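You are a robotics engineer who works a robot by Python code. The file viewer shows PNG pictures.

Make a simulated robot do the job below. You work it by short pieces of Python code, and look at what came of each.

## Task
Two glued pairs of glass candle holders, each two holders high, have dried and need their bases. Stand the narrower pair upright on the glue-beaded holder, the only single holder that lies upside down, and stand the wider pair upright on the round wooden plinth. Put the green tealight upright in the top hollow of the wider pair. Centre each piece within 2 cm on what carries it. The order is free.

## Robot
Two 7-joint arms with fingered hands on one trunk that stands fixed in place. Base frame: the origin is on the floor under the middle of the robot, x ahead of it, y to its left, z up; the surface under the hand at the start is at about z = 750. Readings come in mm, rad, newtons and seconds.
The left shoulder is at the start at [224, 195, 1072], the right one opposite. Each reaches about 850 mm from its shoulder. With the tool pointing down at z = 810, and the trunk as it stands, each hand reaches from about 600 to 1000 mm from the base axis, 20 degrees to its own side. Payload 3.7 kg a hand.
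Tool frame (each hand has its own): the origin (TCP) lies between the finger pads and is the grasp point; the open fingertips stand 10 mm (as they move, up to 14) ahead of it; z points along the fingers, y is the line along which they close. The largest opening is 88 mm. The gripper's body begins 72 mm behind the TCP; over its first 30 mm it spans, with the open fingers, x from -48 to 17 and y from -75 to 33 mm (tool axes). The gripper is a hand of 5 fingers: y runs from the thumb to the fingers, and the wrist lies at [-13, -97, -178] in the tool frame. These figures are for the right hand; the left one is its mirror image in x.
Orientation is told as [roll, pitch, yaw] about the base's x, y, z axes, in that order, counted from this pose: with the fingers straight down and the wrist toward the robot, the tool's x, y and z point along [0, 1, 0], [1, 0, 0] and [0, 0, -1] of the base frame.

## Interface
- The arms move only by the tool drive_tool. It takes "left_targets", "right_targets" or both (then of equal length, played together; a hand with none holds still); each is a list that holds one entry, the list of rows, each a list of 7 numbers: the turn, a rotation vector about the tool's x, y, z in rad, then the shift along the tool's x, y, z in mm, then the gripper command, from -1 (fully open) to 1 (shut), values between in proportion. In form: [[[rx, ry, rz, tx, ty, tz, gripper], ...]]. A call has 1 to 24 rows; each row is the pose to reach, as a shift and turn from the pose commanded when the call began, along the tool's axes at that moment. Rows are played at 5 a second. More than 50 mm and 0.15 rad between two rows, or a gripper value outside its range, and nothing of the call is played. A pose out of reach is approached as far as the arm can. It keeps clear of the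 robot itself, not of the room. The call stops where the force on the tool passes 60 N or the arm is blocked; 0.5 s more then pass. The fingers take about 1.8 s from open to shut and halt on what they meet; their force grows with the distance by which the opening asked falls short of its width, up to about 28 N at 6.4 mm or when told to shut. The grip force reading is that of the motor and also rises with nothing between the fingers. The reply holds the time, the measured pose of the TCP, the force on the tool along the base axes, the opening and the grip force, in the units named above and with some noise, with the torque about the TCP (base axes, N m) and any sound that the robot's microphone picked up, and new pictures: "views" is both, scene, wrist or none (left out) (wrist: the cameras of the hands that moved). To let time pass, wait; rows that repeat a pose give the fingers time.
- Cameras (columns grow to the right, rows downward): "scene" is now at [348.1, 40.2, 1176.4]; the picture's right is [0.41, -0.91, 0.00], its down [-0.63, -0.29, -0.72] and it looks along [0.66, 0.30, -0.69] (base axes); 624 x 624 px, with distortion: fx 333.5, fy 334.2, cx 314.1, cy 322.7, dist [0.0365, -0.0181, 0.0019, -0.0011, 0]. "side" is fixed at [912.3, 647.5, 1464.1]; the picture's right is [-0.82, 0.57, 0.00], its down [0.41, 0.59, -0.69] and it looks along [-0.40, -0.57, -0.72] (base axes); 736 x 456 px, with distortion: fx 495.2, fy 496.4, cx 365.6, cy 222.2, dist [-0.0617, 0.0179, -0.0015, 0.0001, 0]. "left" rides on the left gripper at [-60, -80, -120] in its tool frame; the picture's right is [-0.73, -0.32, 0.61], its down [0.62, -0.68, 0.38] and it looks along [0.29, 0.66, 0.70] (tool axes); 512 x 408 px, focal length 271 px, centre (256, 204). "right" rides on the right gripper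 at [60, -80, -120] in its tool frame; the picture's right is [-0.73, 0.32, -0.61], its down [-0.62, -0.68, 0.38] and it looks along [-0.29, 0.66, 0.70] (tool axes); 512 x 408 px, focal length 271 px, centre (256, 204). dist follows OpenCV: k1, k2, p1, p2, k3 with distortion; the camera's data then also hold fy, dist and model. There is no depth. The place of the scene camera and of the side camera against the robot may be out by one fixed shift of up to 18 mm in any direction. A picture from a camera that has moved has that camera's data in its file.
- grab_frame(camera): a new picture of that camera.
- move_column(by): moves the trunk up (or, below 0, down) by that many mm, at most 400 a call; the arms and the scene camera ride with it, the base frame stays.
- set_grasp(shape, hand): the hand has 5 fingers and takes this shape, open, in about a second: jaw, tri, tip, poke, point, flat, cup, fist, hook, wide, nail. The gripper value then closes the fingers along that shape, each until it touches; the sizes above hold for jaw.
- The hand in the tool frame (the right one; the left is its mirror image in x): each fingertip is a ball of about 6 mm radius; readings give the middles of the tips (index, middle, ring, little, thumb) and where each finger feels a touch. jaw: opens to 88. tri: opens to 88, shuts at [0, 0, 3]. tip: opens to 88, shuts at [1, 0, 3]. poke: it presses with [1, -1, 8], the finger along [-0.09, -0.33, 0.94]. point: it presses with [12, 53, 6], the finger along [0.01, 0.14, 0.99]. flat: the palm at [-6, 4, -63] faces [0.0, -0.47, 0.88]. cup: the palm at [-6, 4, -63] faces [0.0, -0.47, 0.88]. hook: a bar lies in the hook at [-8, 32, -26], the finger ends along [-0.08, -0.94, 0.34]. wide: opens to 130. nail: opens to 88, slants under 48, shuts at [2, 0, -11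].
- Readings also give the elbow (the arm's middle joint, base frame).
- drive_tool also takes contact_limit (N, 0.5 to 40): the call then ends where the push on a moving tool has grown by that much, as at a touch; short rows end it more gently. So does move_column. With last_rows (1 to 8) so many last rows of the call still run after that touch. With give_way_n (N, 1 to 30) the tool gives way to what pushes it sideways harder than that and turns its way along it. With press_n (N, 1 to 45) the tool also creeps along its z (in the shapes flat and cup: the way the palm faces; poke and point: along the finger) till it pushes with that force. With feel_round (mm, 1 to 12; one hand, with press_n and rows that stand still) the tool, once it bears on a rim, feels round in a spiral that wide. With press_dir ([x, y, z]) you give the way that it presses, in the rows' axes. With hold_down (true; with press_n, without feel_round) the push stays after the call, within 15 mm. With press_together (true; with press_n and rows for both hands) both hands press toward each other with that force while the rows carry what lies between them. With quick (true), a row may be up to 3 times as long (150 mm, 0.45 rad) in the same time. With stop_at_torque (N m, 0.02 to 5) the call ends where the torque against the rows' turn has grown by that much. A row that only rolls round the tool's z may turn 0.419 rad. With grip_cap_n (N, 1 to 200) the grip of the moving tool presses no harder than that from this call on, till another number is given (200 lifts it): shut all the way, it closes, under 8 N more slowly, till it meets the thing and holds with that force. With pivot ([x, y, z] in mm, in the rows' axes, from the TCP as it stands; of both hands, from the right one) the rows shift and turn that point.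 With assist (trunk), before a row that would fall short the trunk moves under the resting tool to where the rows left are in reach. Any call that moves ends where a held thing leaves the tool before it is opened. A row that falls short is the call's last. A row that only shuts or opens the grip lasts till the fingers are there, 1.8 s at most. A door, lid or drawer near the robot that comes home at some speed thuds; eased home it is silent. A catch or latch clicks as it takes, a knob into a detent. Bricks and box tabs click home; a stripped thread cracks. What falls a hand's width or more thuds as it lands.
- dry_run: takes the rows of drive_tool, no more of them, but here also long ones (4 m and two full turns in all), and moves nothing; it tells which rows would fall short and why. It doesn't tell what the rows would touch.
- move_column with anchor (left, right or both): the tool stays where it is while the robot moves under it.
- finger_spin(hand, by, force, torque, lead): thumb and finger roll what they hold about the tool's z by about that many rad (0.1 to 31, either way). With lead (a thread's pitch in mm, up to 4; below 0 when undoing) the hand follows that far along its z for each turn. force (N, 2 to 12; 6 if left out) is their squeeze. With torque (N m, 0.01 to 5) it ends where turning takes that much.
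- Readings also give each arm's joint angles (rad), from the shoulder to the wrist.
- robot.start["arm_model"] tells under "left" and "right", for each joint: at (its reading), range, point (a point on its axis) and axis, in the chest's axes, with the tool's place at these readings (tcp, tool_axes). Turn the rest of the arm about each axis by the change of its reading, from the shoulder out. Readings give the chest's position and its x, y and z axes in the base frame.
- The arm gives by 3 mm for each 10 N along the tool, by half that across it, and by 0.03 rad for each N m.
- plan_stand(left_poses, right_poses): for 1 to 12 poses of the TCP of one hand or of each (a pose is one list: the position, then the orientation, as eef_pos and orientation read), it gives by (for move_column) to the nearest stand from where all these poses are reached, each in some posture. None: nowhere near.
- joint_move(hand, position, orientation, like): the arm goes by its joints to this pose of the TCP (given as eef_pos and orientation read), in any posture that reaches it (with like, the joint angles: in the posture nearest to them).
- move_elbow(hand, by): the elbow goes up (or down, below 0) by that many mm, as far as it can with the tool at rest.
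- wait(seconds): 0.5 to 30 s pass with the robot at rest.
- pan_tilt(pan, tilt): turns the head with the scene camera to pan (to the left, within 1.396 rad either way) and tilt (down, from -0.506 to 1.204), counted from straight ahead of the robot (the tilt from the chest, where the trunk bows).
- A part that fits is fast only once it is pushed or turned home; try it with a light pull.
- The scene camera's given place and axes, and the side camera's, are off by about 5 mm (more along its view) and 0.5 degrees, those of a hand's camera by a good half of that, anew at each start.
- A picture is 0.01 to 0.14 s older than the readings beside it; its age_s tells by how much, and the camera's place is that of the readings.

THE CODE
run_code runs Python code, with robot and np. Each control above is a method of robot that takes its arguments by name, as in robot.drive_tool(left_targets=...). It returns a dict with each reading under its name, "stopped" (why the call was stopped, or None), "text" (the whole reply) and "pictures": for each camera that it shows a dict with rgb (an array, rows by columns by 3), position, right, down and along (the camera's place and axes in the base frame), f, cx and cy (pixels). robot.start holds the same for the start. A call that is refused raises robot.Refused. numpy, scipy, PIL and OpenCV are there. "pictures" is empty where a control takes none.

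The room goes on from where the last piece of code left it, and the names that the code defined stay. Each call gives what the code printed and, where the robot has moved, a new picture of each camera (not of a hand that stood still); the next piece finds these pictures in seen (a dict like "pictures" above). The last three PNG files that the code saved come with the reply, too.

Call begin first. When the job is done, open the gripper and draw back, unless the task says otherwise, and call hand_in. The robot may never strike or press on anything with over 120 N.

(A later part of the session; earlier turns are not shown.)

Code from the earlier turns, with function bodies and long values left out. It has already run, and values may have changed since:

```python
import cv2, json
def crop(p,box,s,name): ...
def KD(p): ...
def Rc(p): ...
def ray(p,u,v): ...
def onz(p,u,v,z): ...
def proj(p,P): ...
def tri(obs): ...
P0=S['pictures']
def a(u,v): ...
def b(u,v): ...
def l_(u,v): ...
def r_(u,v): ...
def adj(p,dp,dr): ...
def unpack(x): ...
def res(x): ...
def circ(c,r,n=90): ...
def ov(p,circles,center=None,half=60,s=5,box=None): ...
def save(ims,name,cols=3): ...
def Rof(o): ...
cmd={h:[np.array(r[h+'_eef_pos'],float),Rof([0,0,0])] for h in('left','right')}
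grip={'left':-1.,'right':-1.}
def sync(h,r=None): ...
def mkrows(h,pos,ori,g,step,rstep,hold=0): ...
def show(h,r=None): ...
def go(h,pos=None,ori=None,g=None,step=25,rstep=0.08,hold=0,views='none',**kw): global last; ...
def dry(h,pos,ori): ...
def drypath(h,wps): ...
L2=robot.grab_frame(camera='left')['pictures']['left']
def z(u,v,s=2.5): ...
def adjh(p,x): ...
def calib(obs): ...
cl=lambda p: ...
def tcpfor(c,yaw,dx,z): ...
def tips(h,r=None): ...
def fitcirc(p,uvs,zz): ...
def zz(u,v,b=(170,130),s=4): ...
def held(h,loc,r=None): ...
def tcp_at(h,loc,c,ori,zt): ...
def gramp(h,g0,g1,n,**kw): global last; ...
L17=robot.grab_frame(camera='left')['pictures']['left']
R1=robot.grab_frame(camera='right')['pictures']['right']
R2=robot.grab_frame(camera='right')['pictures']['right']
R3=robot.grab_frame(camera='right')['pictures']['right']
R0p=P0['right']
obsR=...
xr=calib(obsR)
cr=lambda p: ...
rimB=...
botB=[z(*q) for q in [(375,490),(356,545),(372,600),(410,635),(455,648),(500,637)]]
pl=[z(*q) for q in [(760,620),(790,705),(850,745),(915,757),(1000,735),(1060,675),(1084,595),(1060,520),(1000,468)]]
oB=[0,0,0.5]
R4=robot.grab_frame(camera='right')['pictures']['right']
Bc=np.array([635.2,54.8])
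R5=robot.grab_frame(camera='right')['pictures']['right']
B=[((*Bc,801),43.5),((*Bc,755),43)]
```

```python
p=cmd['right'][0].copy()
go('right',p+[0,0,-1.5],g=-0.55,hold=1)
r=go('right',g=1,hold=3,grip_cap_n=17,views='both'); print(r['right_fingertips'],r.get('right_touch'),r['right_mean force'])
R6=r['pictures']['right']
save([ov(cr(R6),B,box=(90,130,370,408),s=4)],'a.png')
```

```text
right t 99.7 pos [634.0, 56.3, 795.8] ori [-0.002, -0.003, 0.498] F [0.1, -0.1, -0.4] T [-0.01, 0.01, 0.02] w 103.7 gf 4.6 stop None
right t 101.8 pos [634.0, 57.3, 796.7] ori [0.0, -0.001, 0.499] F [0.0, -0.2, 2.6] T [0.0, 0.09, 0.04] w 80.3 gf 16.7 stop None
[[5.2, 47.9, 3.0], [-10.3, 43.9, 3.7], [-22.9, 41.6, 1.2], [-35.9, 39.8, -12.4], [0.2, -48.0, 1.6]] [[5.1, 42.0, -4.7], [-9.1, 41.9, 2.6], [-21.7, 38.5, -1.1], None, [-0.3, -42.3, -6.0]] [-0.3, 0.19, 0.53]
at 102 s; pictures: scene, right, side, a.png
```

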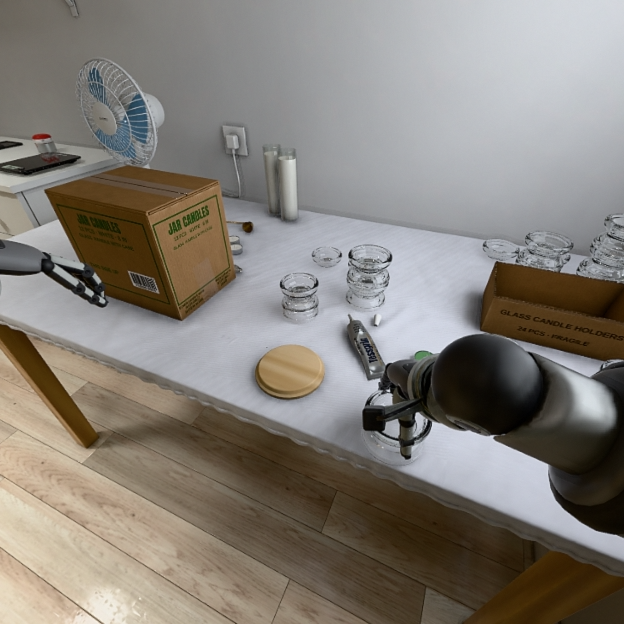

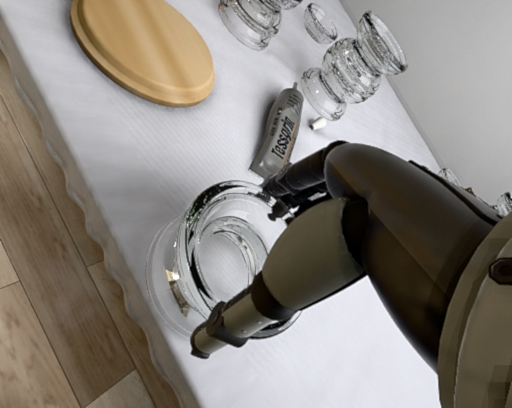

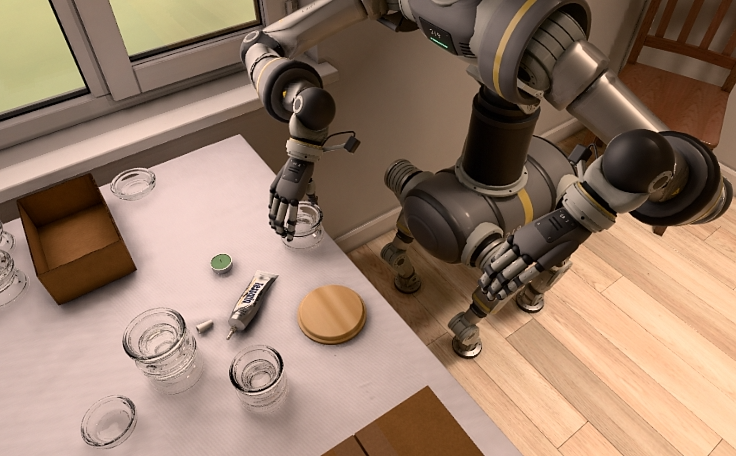

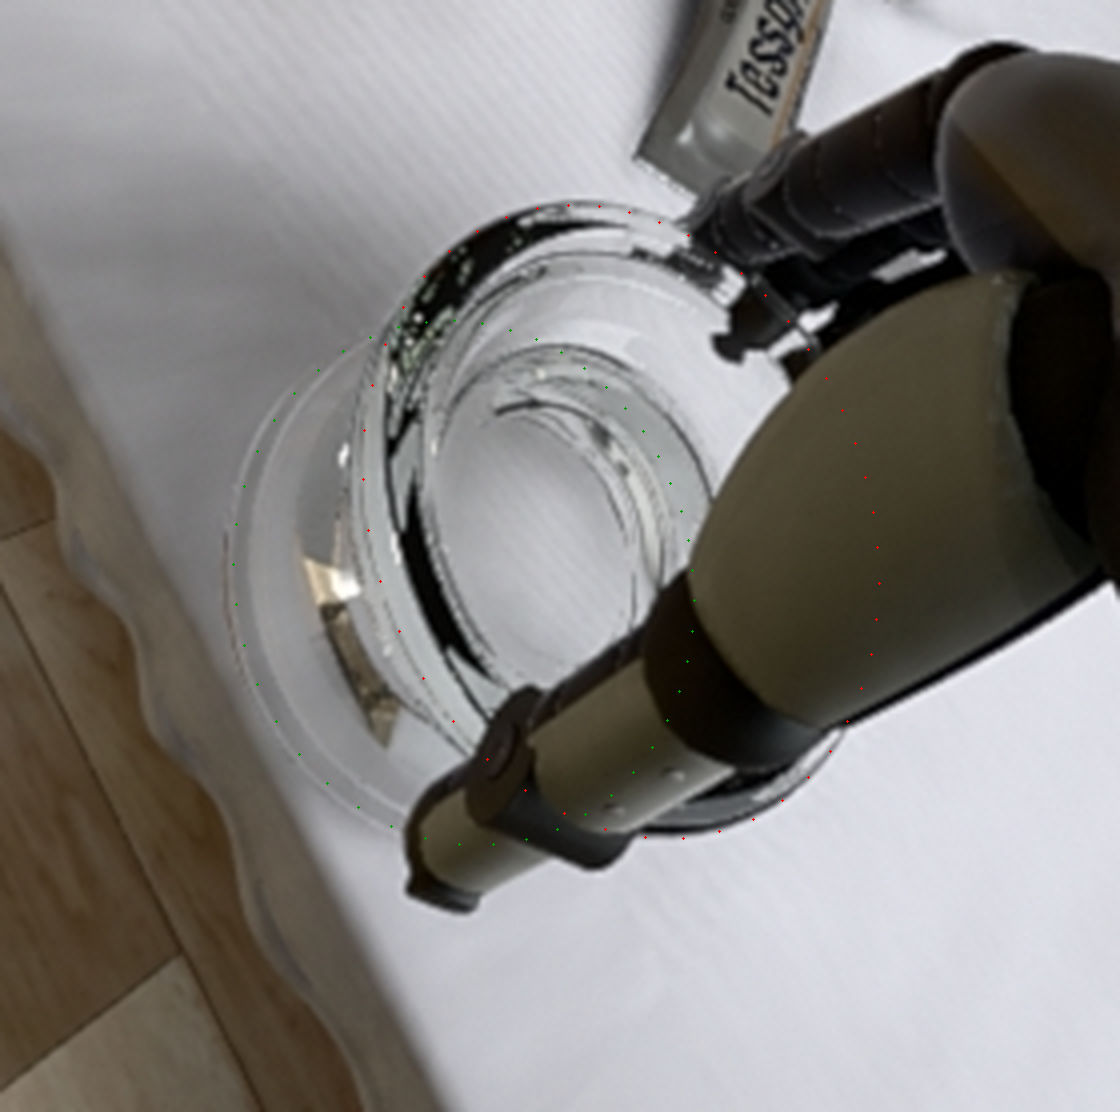

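```python
p=cmd['right'][0].copy()
go('right',p+[0,0,10],step=2.5,hold=1)
r=robot.wait(seconds=1); print(r['right_mean force'],r['right_torque'],r['right_touch'])
if r['right_mean force'][2]<-2:
    r=go('right',p+[0,0,50],step=8,hold=3,views='both'); print(r['right_mean force'],r['right_touch'])
R7=robot.grab_frame(camera='right')['pictures']['right']
Bh=[(held('right',[-2.5,-0.3,-4.5]),43.5),(held('right',[-2.5,-0.3,41]),43)]
save([ov(cr(R7),Bh,box=(90,130,370,408),s=4)],'a.png')
```

```text
right t 105.6 pos [635.2, 55.4, 806.3] ori [0.0, -0.001, 0.499] F [-0.1, 0.1, -4.4] T [0.0, -0.01, 0.0] w 81.1 gf 17.4 stop None
[-0.21, -0.02, -3.0] [0.0, 0.01, -0.03] [[4.9, 42.1, -5.1], [-9.2, 41.5, 2.9], [-22.2, 38.6, -1.2], None, [-0.9, -42.8, -3.7]]
right t 109.0 pos [633.9, 56.7, 845.9] ori [0.0, -0.001, 0.499] F [0.2, 0.1, -2.8] T [0.04, -0.02, -0.02] w 81.2 gf 17.2 stop None
[0.28, 0.03, -3.18] [[5.2, 42.3, -5.4], [-9.0, 41.1, 3.6], [-21.9, 38.6, -1.0], None, [-1.5, -42.3, -3.9]]
at 110 s; pictures: scene, right, side, a.png
```

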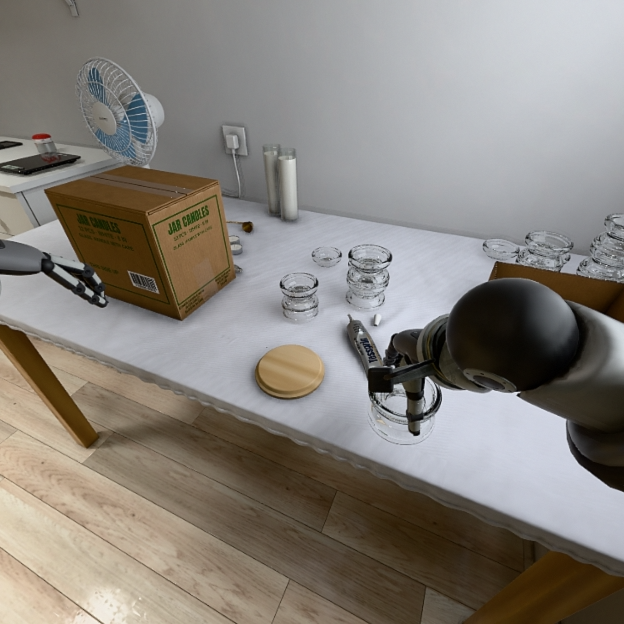

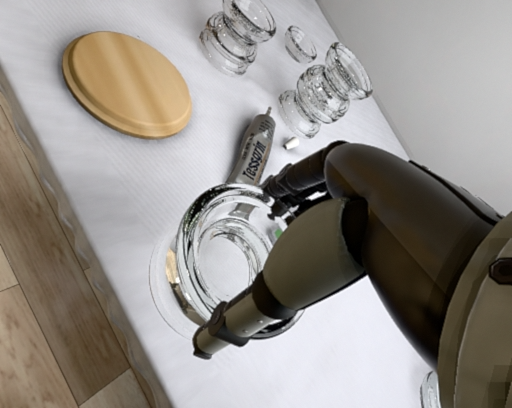

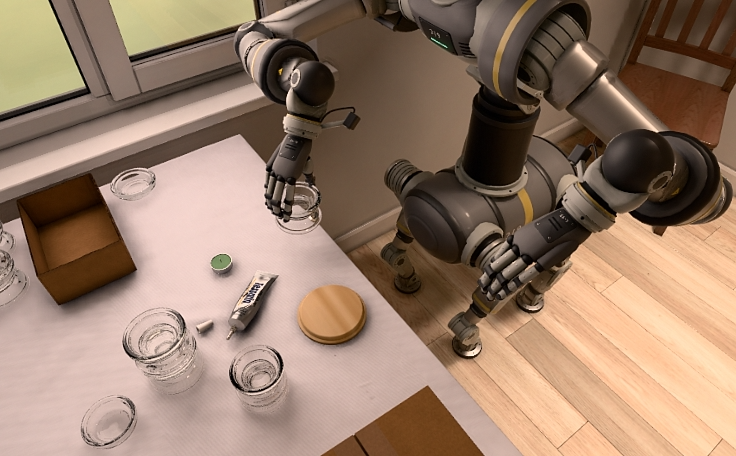

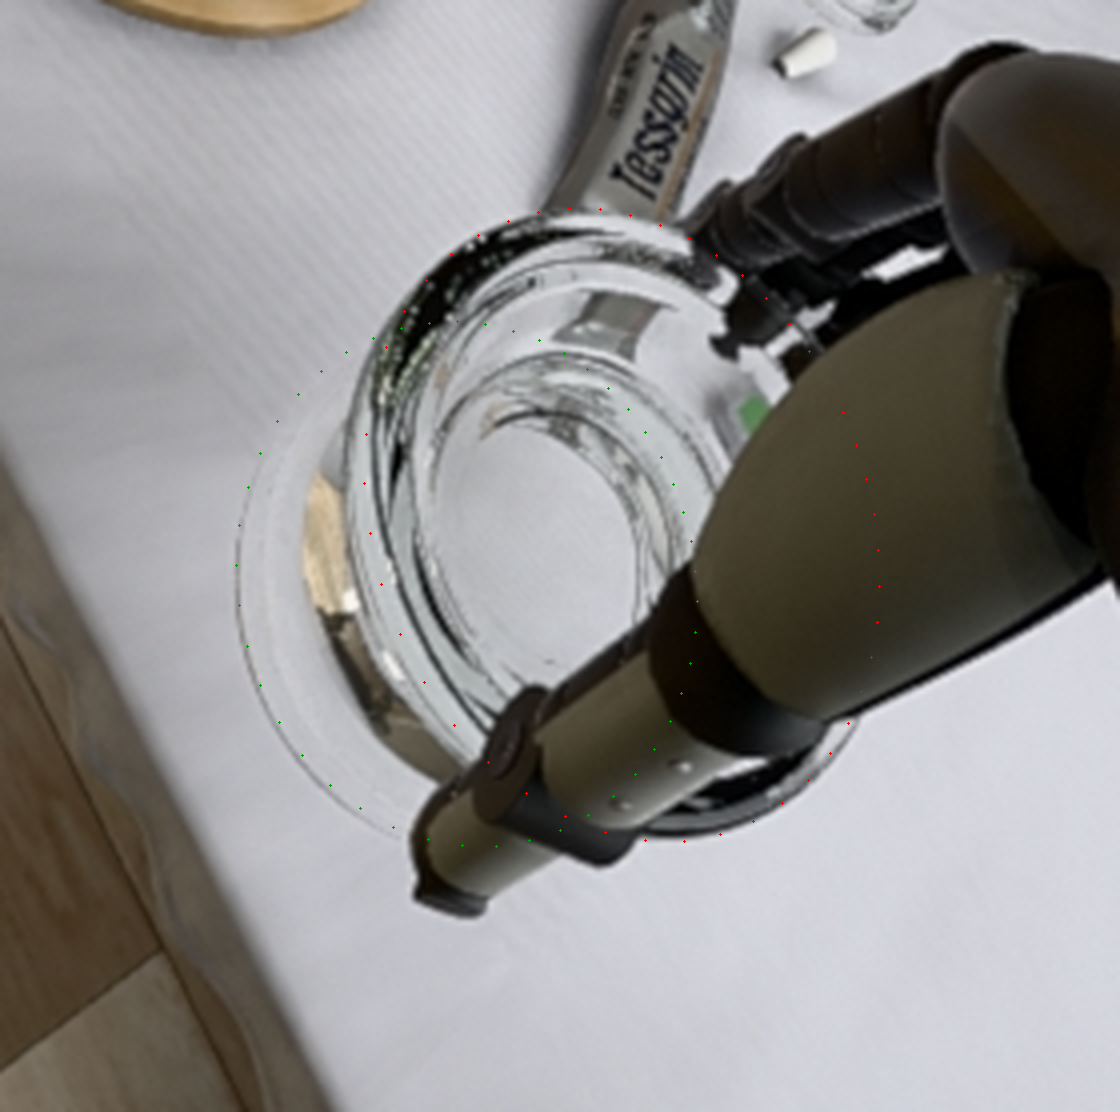

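```python
Pc=np.array([683.5,239.3])
r=go('right',tcp_at('right',[-3,-0.5,0],Pc,oB,842),step=12,hold=3,views='both'); print(r['right_mean force'],r['right_touch'],r['right_elbow'])
R8=robot.grab_frame(camera='right')['pictures']['right']; LL=robot.grab_frame(camera='left')['pictures']['left']
Bh=[(held('right',[-2.5,-0.3,41]),43),((*Pc,756),58),((*Pc,768),50)]
save([ov(cr(R8),Bh,box=(70,130,370,408),s=3),ov(cl(LL),Bh,box=(270,10,450,170),s=5)],'a.png')
```

```text
right t 115.6 pos [681.2, 241.5, 842.2] ori [0.0, -0.001, 0.499] F [-0.2, 0.2, -2.9] T [0.03, 0.04, -0.04] w 81.3 gf 16.6 stop None
[0.32, 0.05, -2.98] [[3.9, 42.6, -3.6], [-9.0, 40.5, 2.2], [-22.0, 39.2, -0.9], None, [-0.7, -42.3, -4.2]] [542.9, -119.8, 1006.7]
at 117 s; pictures: scene, right, side, a.png
```

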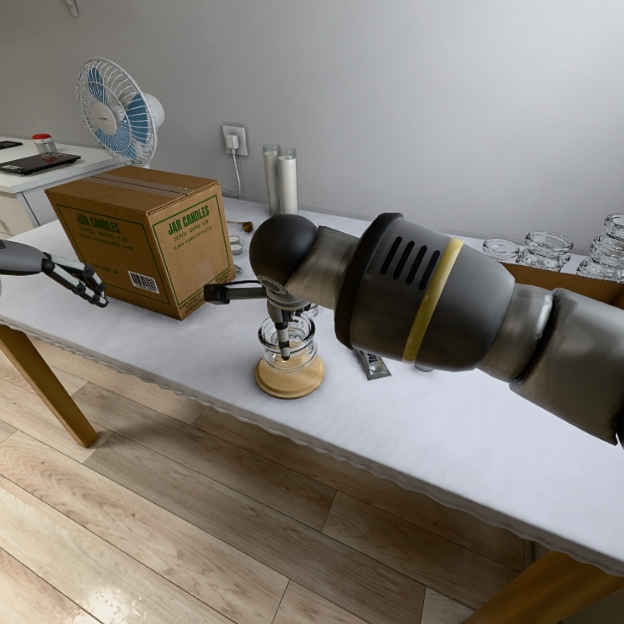

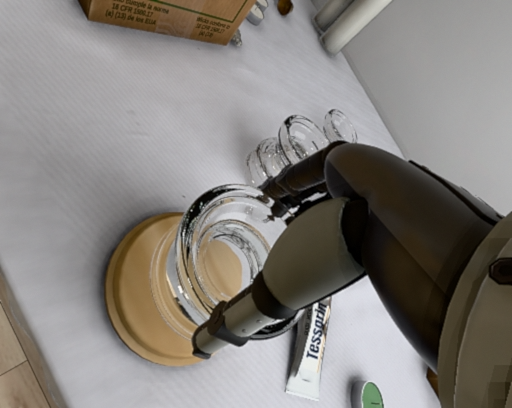

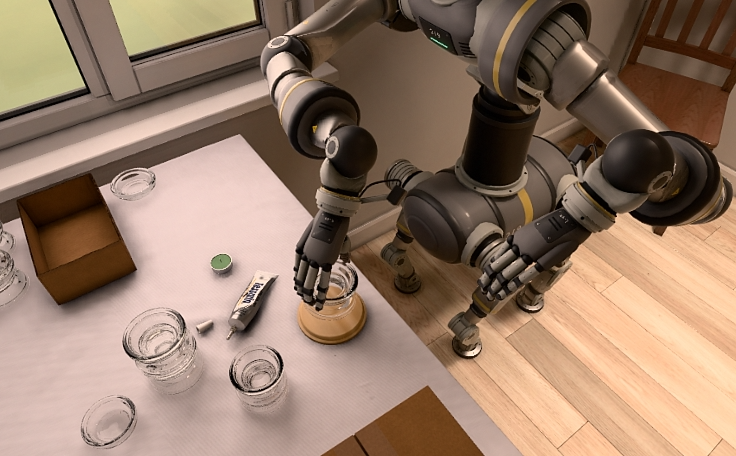

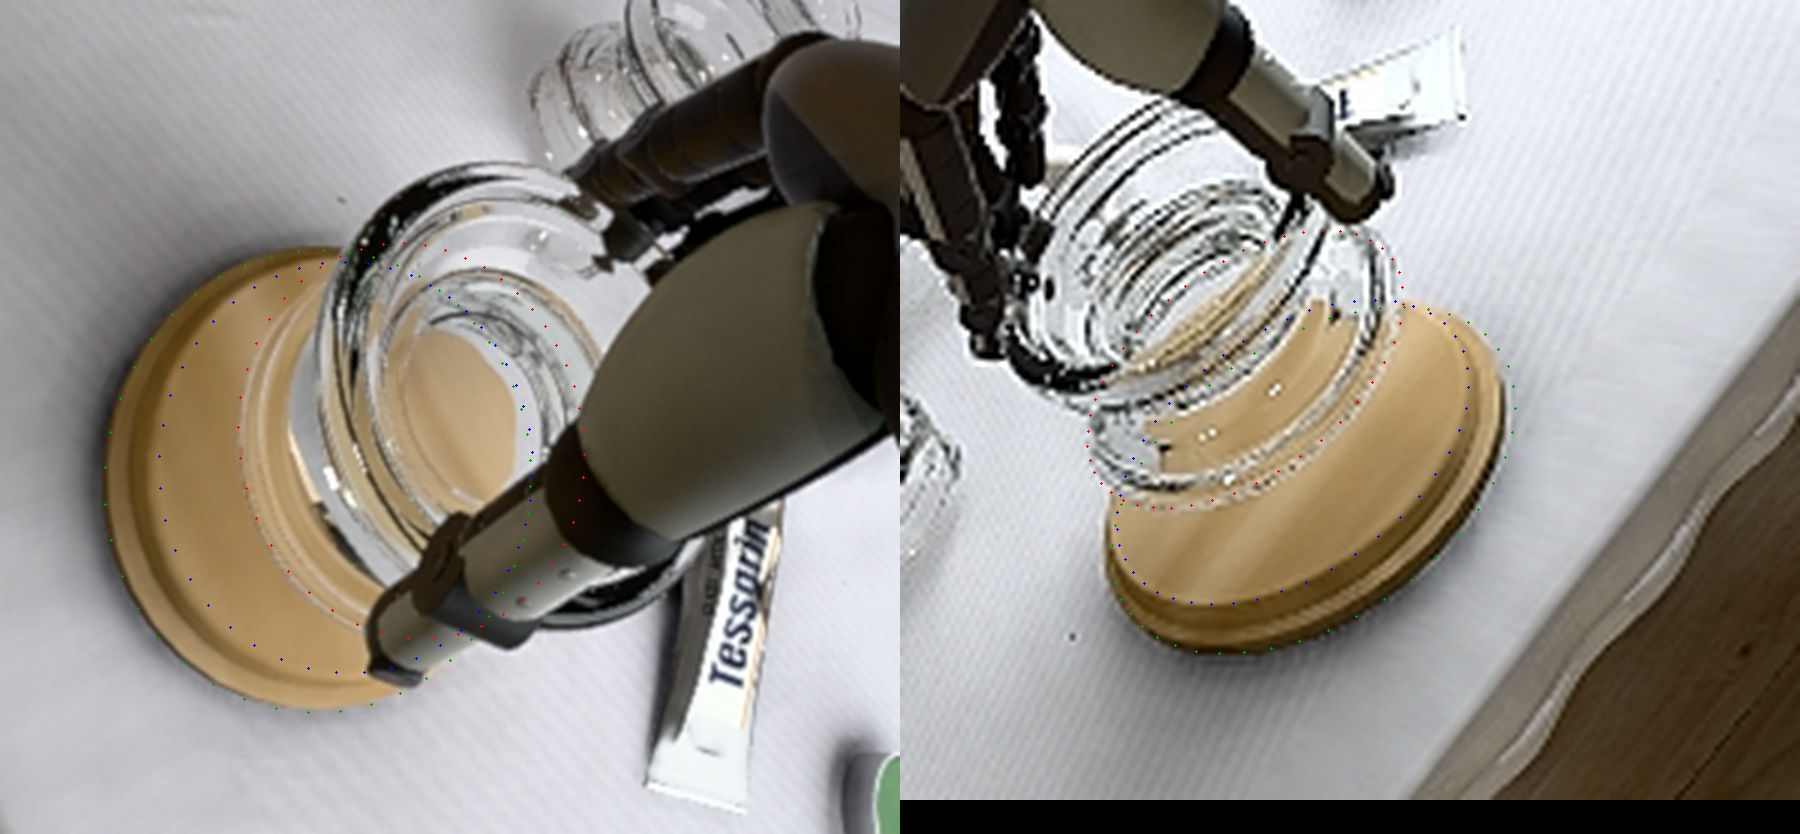

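```python
p=cmd['right'][0].copy()
go('right',[p[0],p[1],823],step=5,hold=1,contact_limit=3)
r=go('right',[p[0],p[1],803],step=1.2,contact_limit=2.5)
r2=robot.wait(seconds=1); print(r2['right_eef_pos'],r2['right_mean force'],r2['right_torque'],r2['right_touch'])
for k in range(5):
    p=cmd['right'][0].copy(); F=np.array(r2['right_mean force'])
    if F[2]>0.3: break
    go('right',p+[0,0,-0.8])
    r2=robot.wait(seconds=0.8); print(r2['right_eef_pos'],r2['right_mean force'],r2['right_torque'])
R9=robot.grab_frame(camera='right')['pictures']['right']; LL=robot.grab_frame(camera='left')['pictures']['left']
Bh=[(held('right',[-2.5,-0.3,41]),43),((*Pc,756),58),((*Pc,768),50)]
save([ov(cr(R9),Bh,box=(70,130,370,408),s=3),ov(cl(LL),Bh,box=(270,10,450,170),s=5)],'a.png')
```

```text
right t 120.0 pos [682.3, 242.4, 822.9] ori [0.0, 0.0, 0.499] F [0.4, -0.8, -2.7] T [0.0, -0.01, 0.0] w 81.1 gf 17.2 stop None
!! deviation stopped in row 10 (right hand): the force on the tool changed by as much as was asked; the commanded pose now lies on the row's line, as far along as the tool got
time: 122.7
left_eef_pos: [500.3, 438.4, 929.9]
left_orientation: [0.003, -0.002, -0.298]
left_wrist_force: [-0.9, -0.3, -0.1]
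left_torque: [0.01, -0.02, 0.0]
left_width: 97.5
left_grip_force: 0.1
left_shape: wide
left_fingertips: [[-5.1, 55.2, -0.3], [9.2, 57.7, -1.4], [23.6, 58.7, -4.5], [35.5, 56.5, -21.7], [0.1, -57.7, -2.6]]
left_joint angles: [0.065, 1.018, 1.087, 2.217, 1.494, -1.532, -0.106]
left_elbow: [153.8, 492.5, 935.8]
right_eef_pos: [680.7, 241.0, 813.7]
right_orientation: [0.0, 0.002, 0.499]
right_wrist_force: [-0.3, 0.0, -1.3]
right_torque: [-0.02, 0.07, 0.0]
right_width: 80.1
right t 122.7 pos [680.7, 241.0, 813.7] ori [0.0, 0.002, 0.499] F [-0.3, 0.0, -1.3] T [-0.02, 0.07, 0.0] w 80.1 gf 17.2 stop stopped in row 10 (right hand): the force on the tool changed by as much as was asked; the commanded pose now lies on the row's line, as far along as the tool got
[680.6, 241.1, 813.8] [-0.17, 0.05, -1.87] [-0.01, 0.1, -0.03] [[3.9, 43.3, -4.8], [-8.7, 41.3, 3.3], [-22.6, 40.0, -1.0], None, [-1.3, -41.6, -3.8]]
right t 124.8 pos [680.7, 241.0, 813.6] ori [0.0, 0.002, 0.499] F [-0.2, 0.2, -0.9] T [-0.05, 0.13, 0.02] w 80.3 gf 17.0 stop None
[680.6, 241.1, 813.5] [0.25, 0.05, -0.55] [-0.04, 0.1, 0.01]
right t 126.4 pos [680.7, 241.0, 813.2] ori [0.0, 0.002, 0.499] F [0.9, -0.5, 0.6] T [-0.06, 0.16, 0.0] w 80.3 gf 17.1 stop None
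[680.6, 241.1, 813.2] [0.68, 0.04, 0.89] [-0.04, 0.13, 0.02]
at 128 s; pictures: scene, right, side, a.png
```

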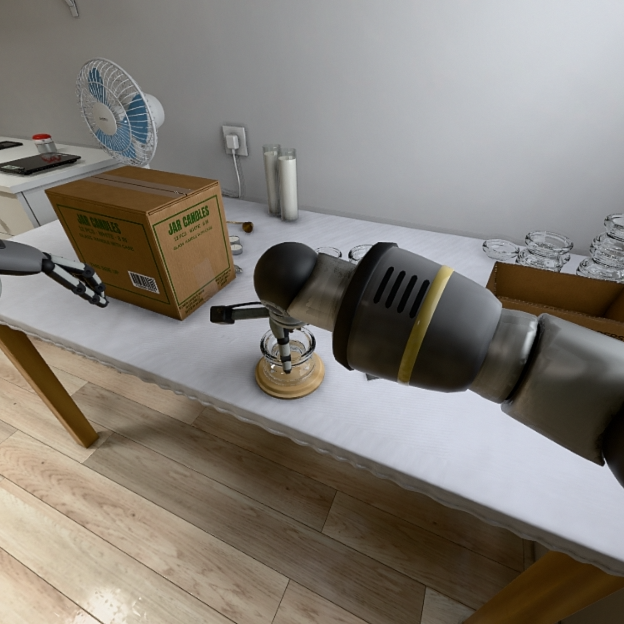

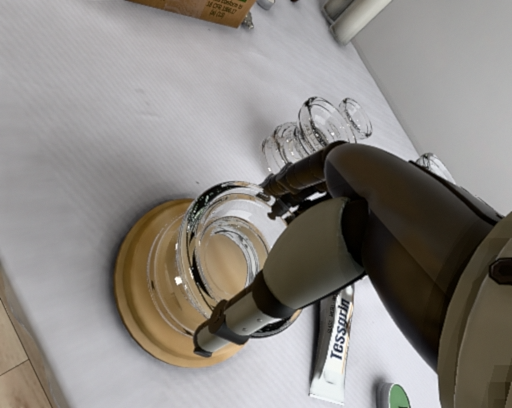

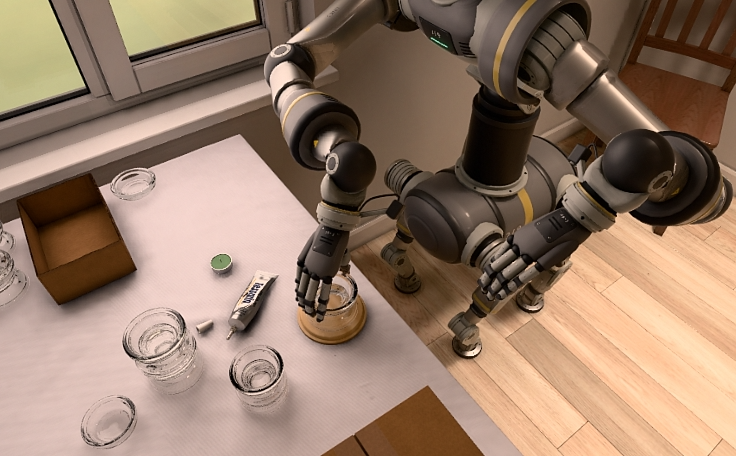

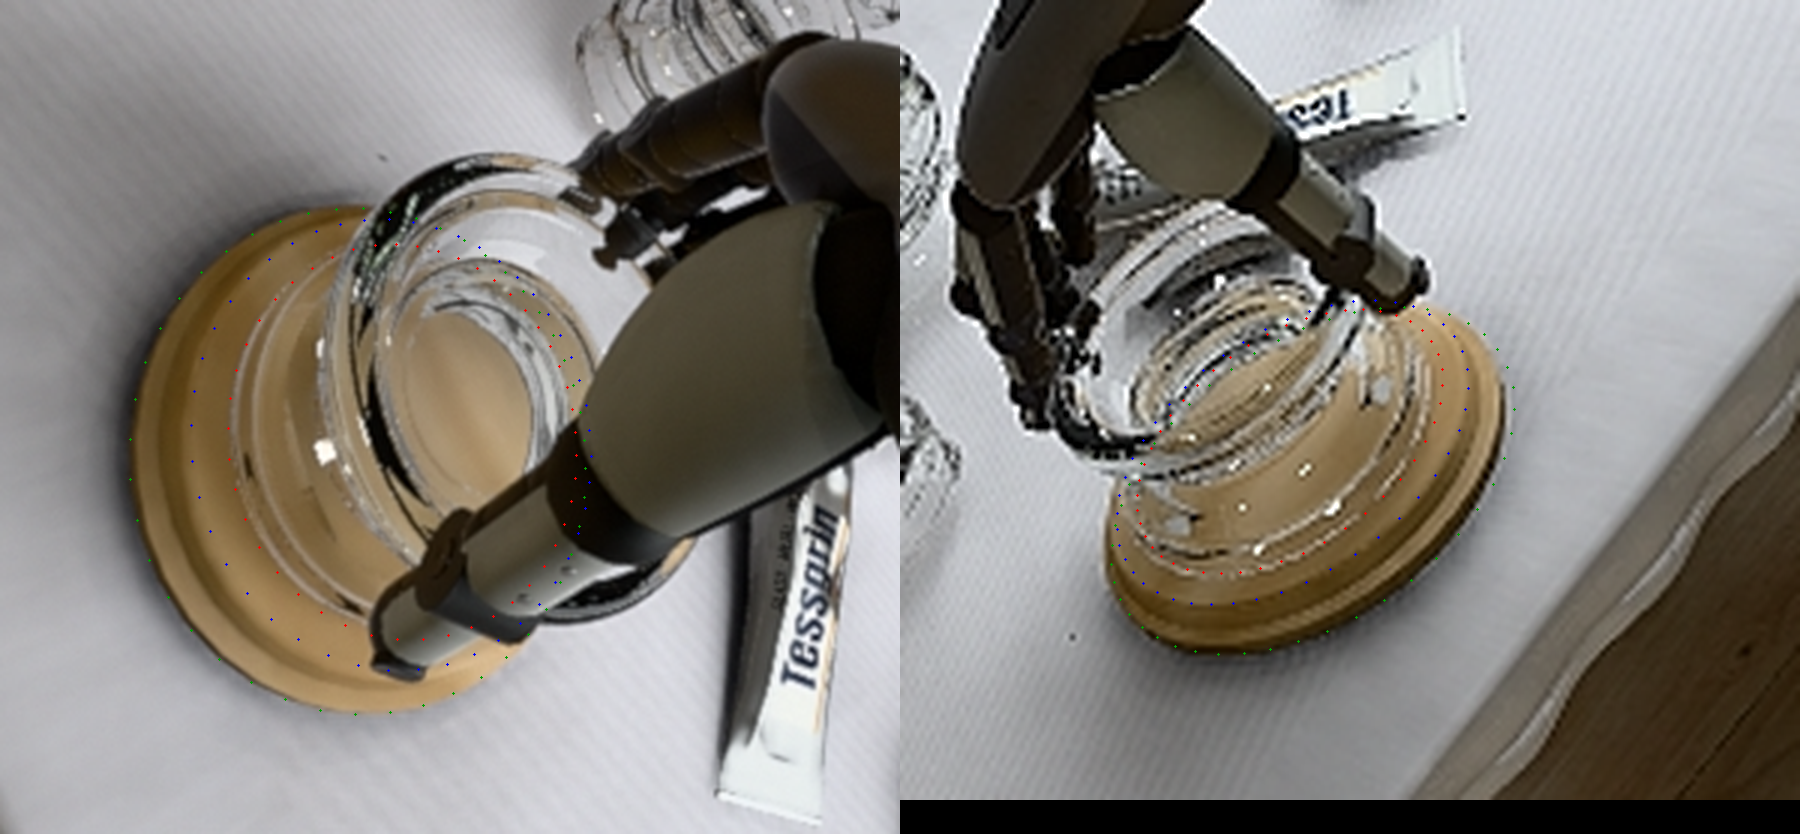

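```python
r=gramp('right',-0.2,-0.8,4); print(r.get('right_touch'),r['right_fingertips'])
assert r['right_width']>100
p=cmd['right'][0].copy()
r=go('right',p+[0,0,60],step=10,hold=1,views='both'); R10=robot.grab_frame(camera='right')['pictures']['right']
LL=robot.grab_frame(camera='left')['pictures']['left']
Bh=[((*Pc,817.5),43.5),((*Pc,772),43),((*Pc,756),58)]
save([ov(cr(R10),Bh,box=(70,130,370,408),s=3),ov(cl(LL),Bh,box=(270,10,450,170),s=5)],'a.png')
```

```text
right t 134.1 pos [681.9, 241.7, 815.0] ori [0.0, -0.003, 0.498] F [0.1, 0.4, 0.4] T [0.03, -0.03, 0.03] w 116.1 gf 0.2 stop None
None [[4.7, 64.6, -5.9], [-9.0, 63.4, -6.9], [-23.6, 65.6, -9.0], [-36.3, 58.5, -22.4], [0.1, -64.8, -6.1]]
right t 136.1 pos [682.5, 242.4, 872.8] ori [0.0, -0.003, 0.498] F [-0.9, -0.1, 0.1] T [0.0, -0.06, -0.05] w 116.3 gf 0.1 stop None
at 137 s; pictures: scene, right, side, a.png
```

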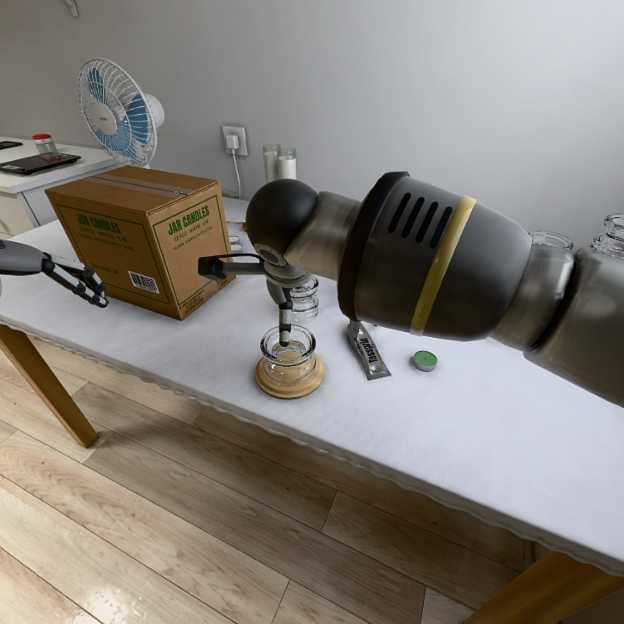

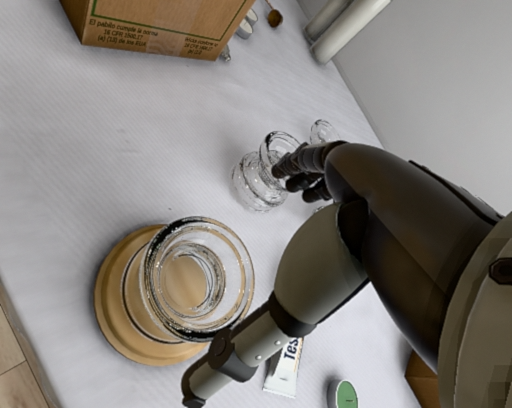

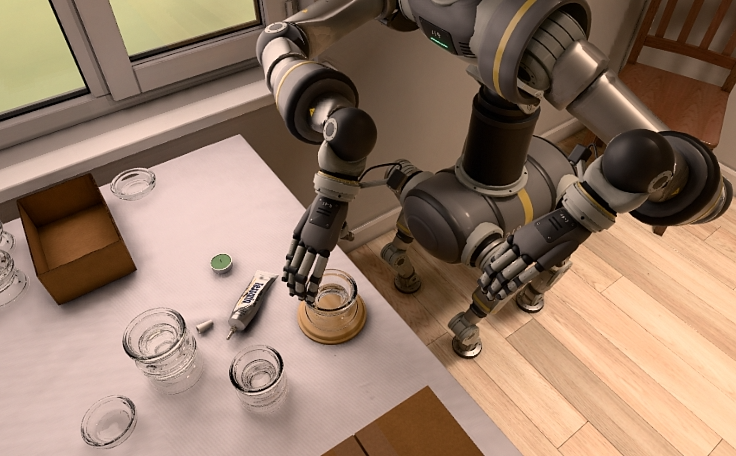

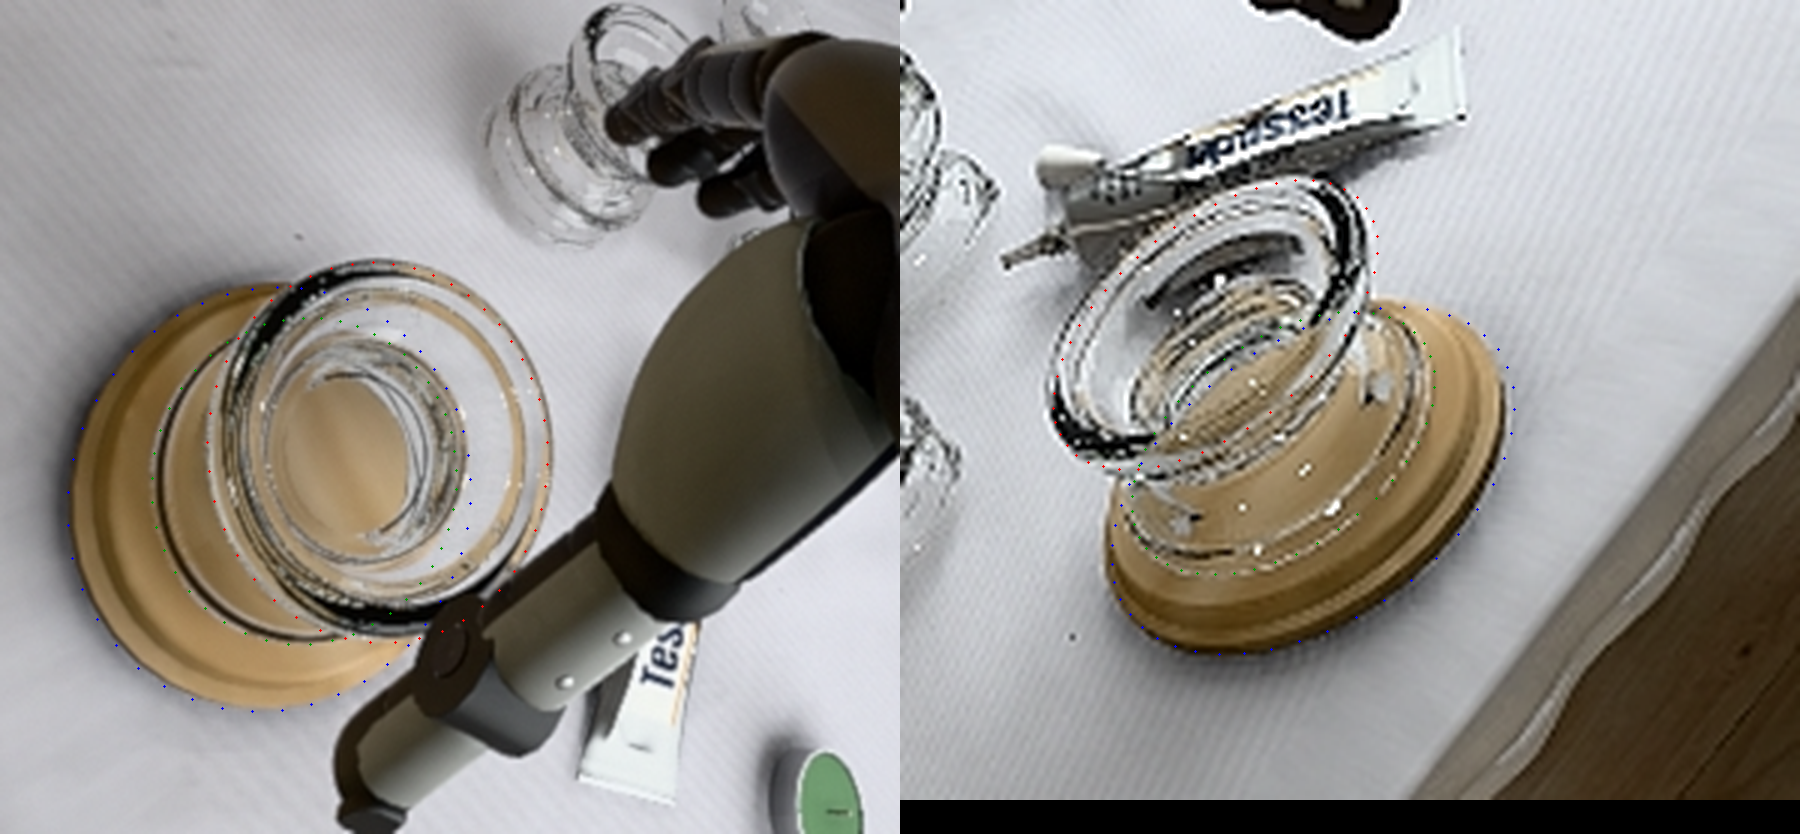

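```python
Tc=np.array([789.5,39.8])
go('right',[700,150,880],oB)
go('right',[Tc[0],Tc[1],830],[0,0,0.5],hold=1)
ims=[]
for sh in('nail','tri','tip'):
    last=robot.set_grasp(shape=sh,hand='right'); grip['right']=-1
    r=go('right',g=0.14,hold=1,views='both'); print(sh,r['right_fingertips'])
    ims.append(ov(r['pictures']['side'],[],box=(170,150,290,290),s=4)); ims.append(ov(r['pictures']['right'],[],box=(160,120,400,400),s=2))
save(ims[0::2]+ims[1::2],'a.png')
```

```text
right t 140.4 pos [700.3, 150.6, 881.5] ori [0.0, -0.003, 0.498] F [-0.1, 0.0, 0.2] T [0.02, 0.03, 0.02] w 116.3 gf 0.1 stop None
right t 142.4 pos [790.7, 40.5, 831.4] ori [0.0, -0.003, 0.498] F [0.4, 0.2, 0.2] T [-0.01, 0.05, -0.02] w 116.3 gf 0.1 stop None
right t 145.8 pos [790.6, 40.7, 831.3] ori [0.0, -0.003, 0.498] F [0.5, -0.7, -0.9] T [0.01, 0.02, -0.01] w 38.3 gf 0.1 stop None
nail [[0.7, 23.8, -10.4], [-6.6, -2.1, -39.2], [-21.2, -5.9, -45.7], [-30.2, -6.5, -51.9], [-0.3, -26.2, -11.3]]
Traceback (most recent call last):
  File "code31", line 9, in <module>
    ims.append(ov(r['pictures']['side'],[],box=(170,150,290,290),s=4)); ims.append(ov(r['pictures']['right'],[],box=(160,120,400,400),s=2))
                  ~~~~~~~~~~~~~^^^^^^^^
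KeyError: 'side'
at 146 s; pictures: scene, right, side
```

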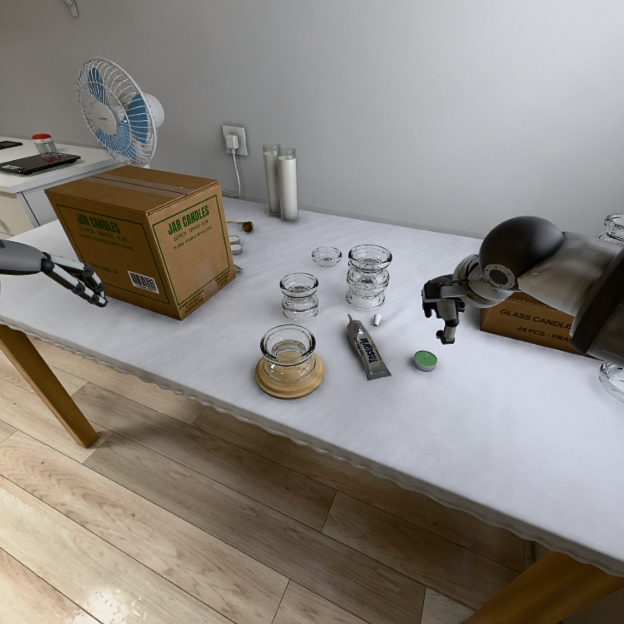

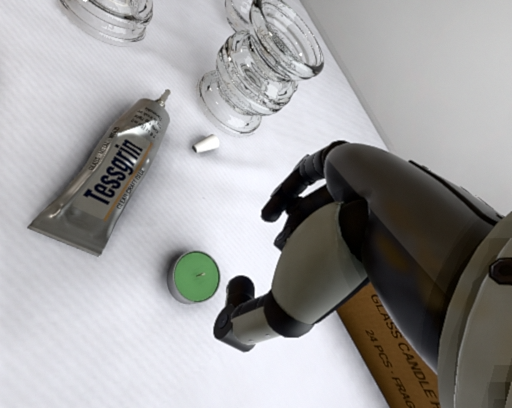

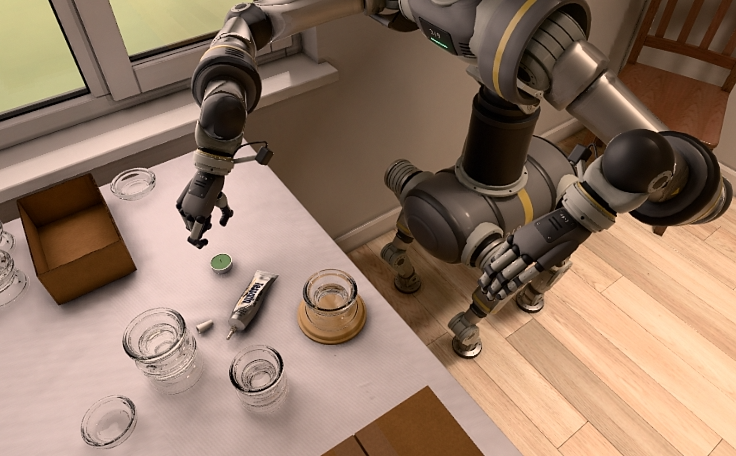

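```python
def gf(c): return robot.grab_frame(camera=c)['pictures'][c]
ims=[]
for sh in('tri','tip'):
    last=robot.set_grasp(shape=sh,hand='right'); grip['right']=-1
    r=go('right',g=0.14,hold=1); print(sh,r['right_fingertips'])
    ims.append(ov(gf('side'),[],box=(160,150,280,290),s=5)); R11=gf('right'); ims.append(ov(R11,[((*Tc,767),19.3),((*Tc,752),19)],box=(150,140,370,380),s=3))
save(ims,'a.png',cols=2)
```

```text
right t 151.1 pos [790.6, 40.7, 831.3] ori [0.0, -0.003, 0.498] F [-1.1, 0.7, -0.3] T [0.01, 0.02, -0.03] w 37.7 gf 0.0 stop None
tri [[6.7, 24.6, 2.9], [-7.2, 24.8, 3.0], [-21.2, -5.9, -45.7], [-30.2, -6.5, -51.9], [0.8, -24.3, 2.2]]
right t 154.8 pos [790.6, 40.7, 831.3] ori [0.0, -0.003, 0.498] F [-0.7, -1.1, -0.9] T [0.01, -0.01, 0.01] w 37.8 gf 0.2 stop None
tip [[-0.2, 25.3, 3.0], [-7.1, -3.0, -38.7], [-20.7, -6.2, -46.6], [-31.2, -6.9, -51.4], [-0.7, -25.7, 2.9]]
at 156 s; pictures: scene, side, a.png
```

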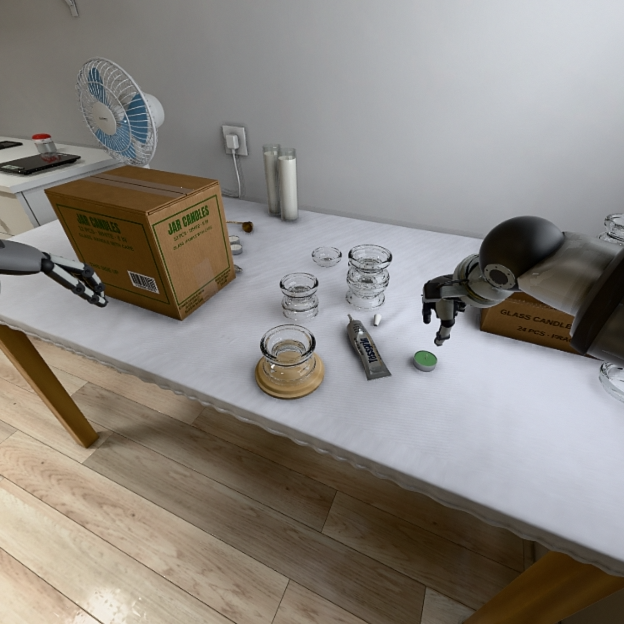

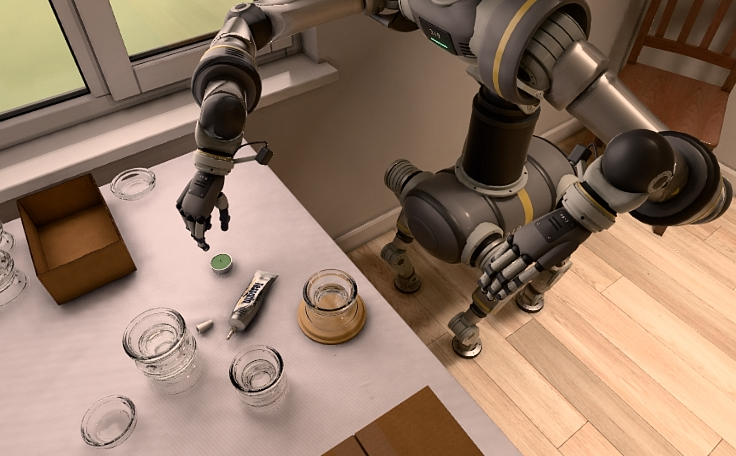

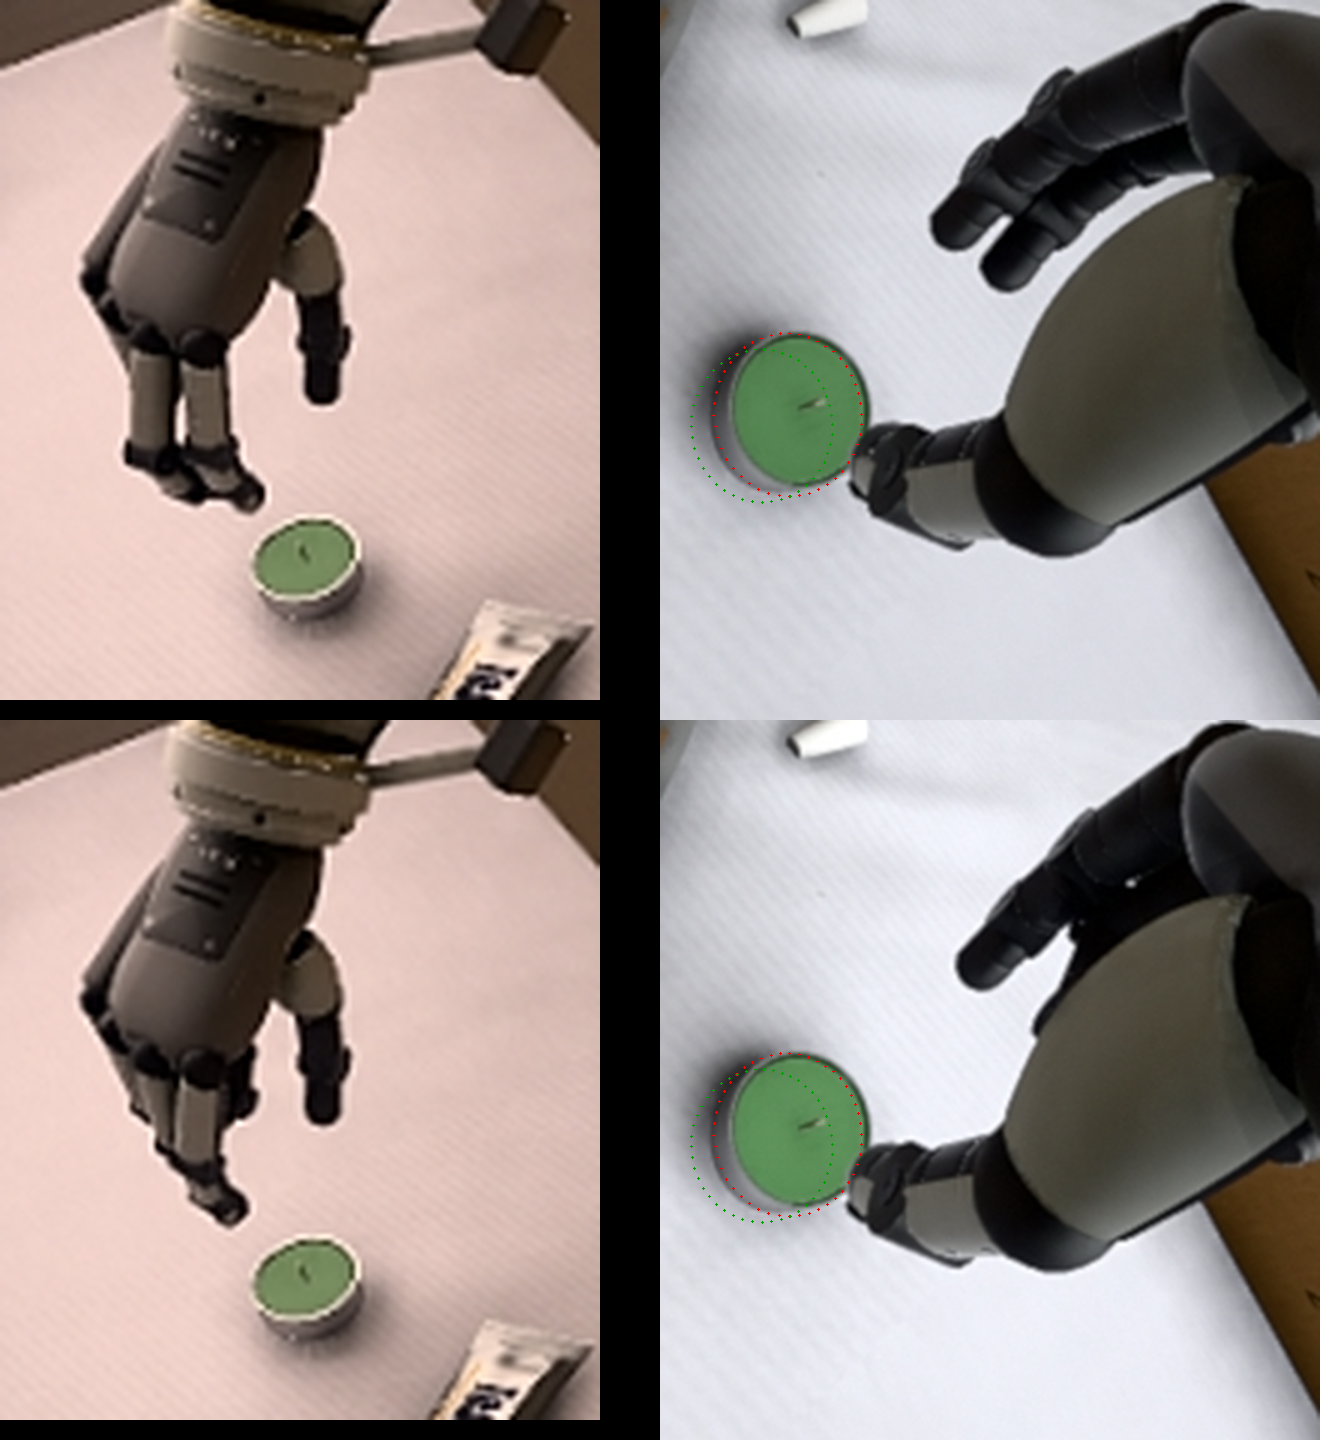

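```python
last=robot.set_grasp(shape='tri',hand='right'); grip['right']=-1
def green(p):
    im=p['rgb'].astype(float); m=((im[...,1]>im[...,0]*1.25)&(im[...,1]>im[...,2]*1.25)&(im[...,1]>60)).astype(np.uint8)
    n,lab,st,_=cv2.connectedComponentsWithStats(m); k=1+np.argmax(st[1:,4])
    c=max(cv2.findContours((lab==k).astype(np.uint8),cv2.RETR_EXTERNAL,cv2.CHAIN_APPROX_NONE)[0],key=len)
    return cv2.convexHull(c)[:,0].astype(float)
go('right',[790,40,830],g=-0.4,hold=1); R12=gf('right')
go('right',[760,40,795],hold=1,step=15); R13=gf('right')
go('right',[791.5,39.5,790],hold=1,step=15); R14=gf('right')
for zt in (763,766,769,772):
    print(zt,[fitcirc(cr(p),green(p),zt)[0].tolist() for p in (R3,R12,R13,R14)])
save([ov(cr(p),[((791.5,39.5,767),19)]+[(t,.5) for t in tips('right')],box=(150,140,370,380),s=3) for p in (R13,R14)],'a.png')
```

```text
right t 160.1 pos [791.5, 40.0, 830.1] ori [0.0, -0.003, 0.498] F [-1.2, -0.3, -0.2] T [-0.02, 0.02, 0.0] w 62.3 gf 0.1 stop None
right t 162.1 pos [760.4, 40.7, 795.5] ori [0.0, -0.003, 0.498] F [-0.4, -0.4, 0.1] T [-0.02, 0.02, 0.01] w 62.7 gf 0.1 stop None
right t 163.5 pos [794.0, 39.5, 791.6] ori [0.0, -0.001, 0.498] F [0.1, -0.2, -0.6] T [-0.01, 0.01, -0.03] w 62.7 gf 0.1 stop None
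763 [[794.1, 38.8, 18.0], [793.1, 38.1, 18.2], [794.1, 38.5, 18.1], [794.9, 39.1, 18.4]]
766 [[792.2, 38.9, 17.8], [791.5, 38.4, 17.9], [791.5, 38.8, 17.8], [792.9, 39.4, 18.0]]
769 [[790.3, 39.1, 17.5], [789.9, 38.6, 17.7], [788.9, 39.1, 17.4], [790.9, 39.6, 17.7]]
772 [[788.4, 39.3, 17.3], [788.3, 38.8, 17.4], [786.3, 39.4, 17.1], [788.9, 39.9, 17.3]]
at 164 s; pictures: scene, right, side, a.png
```

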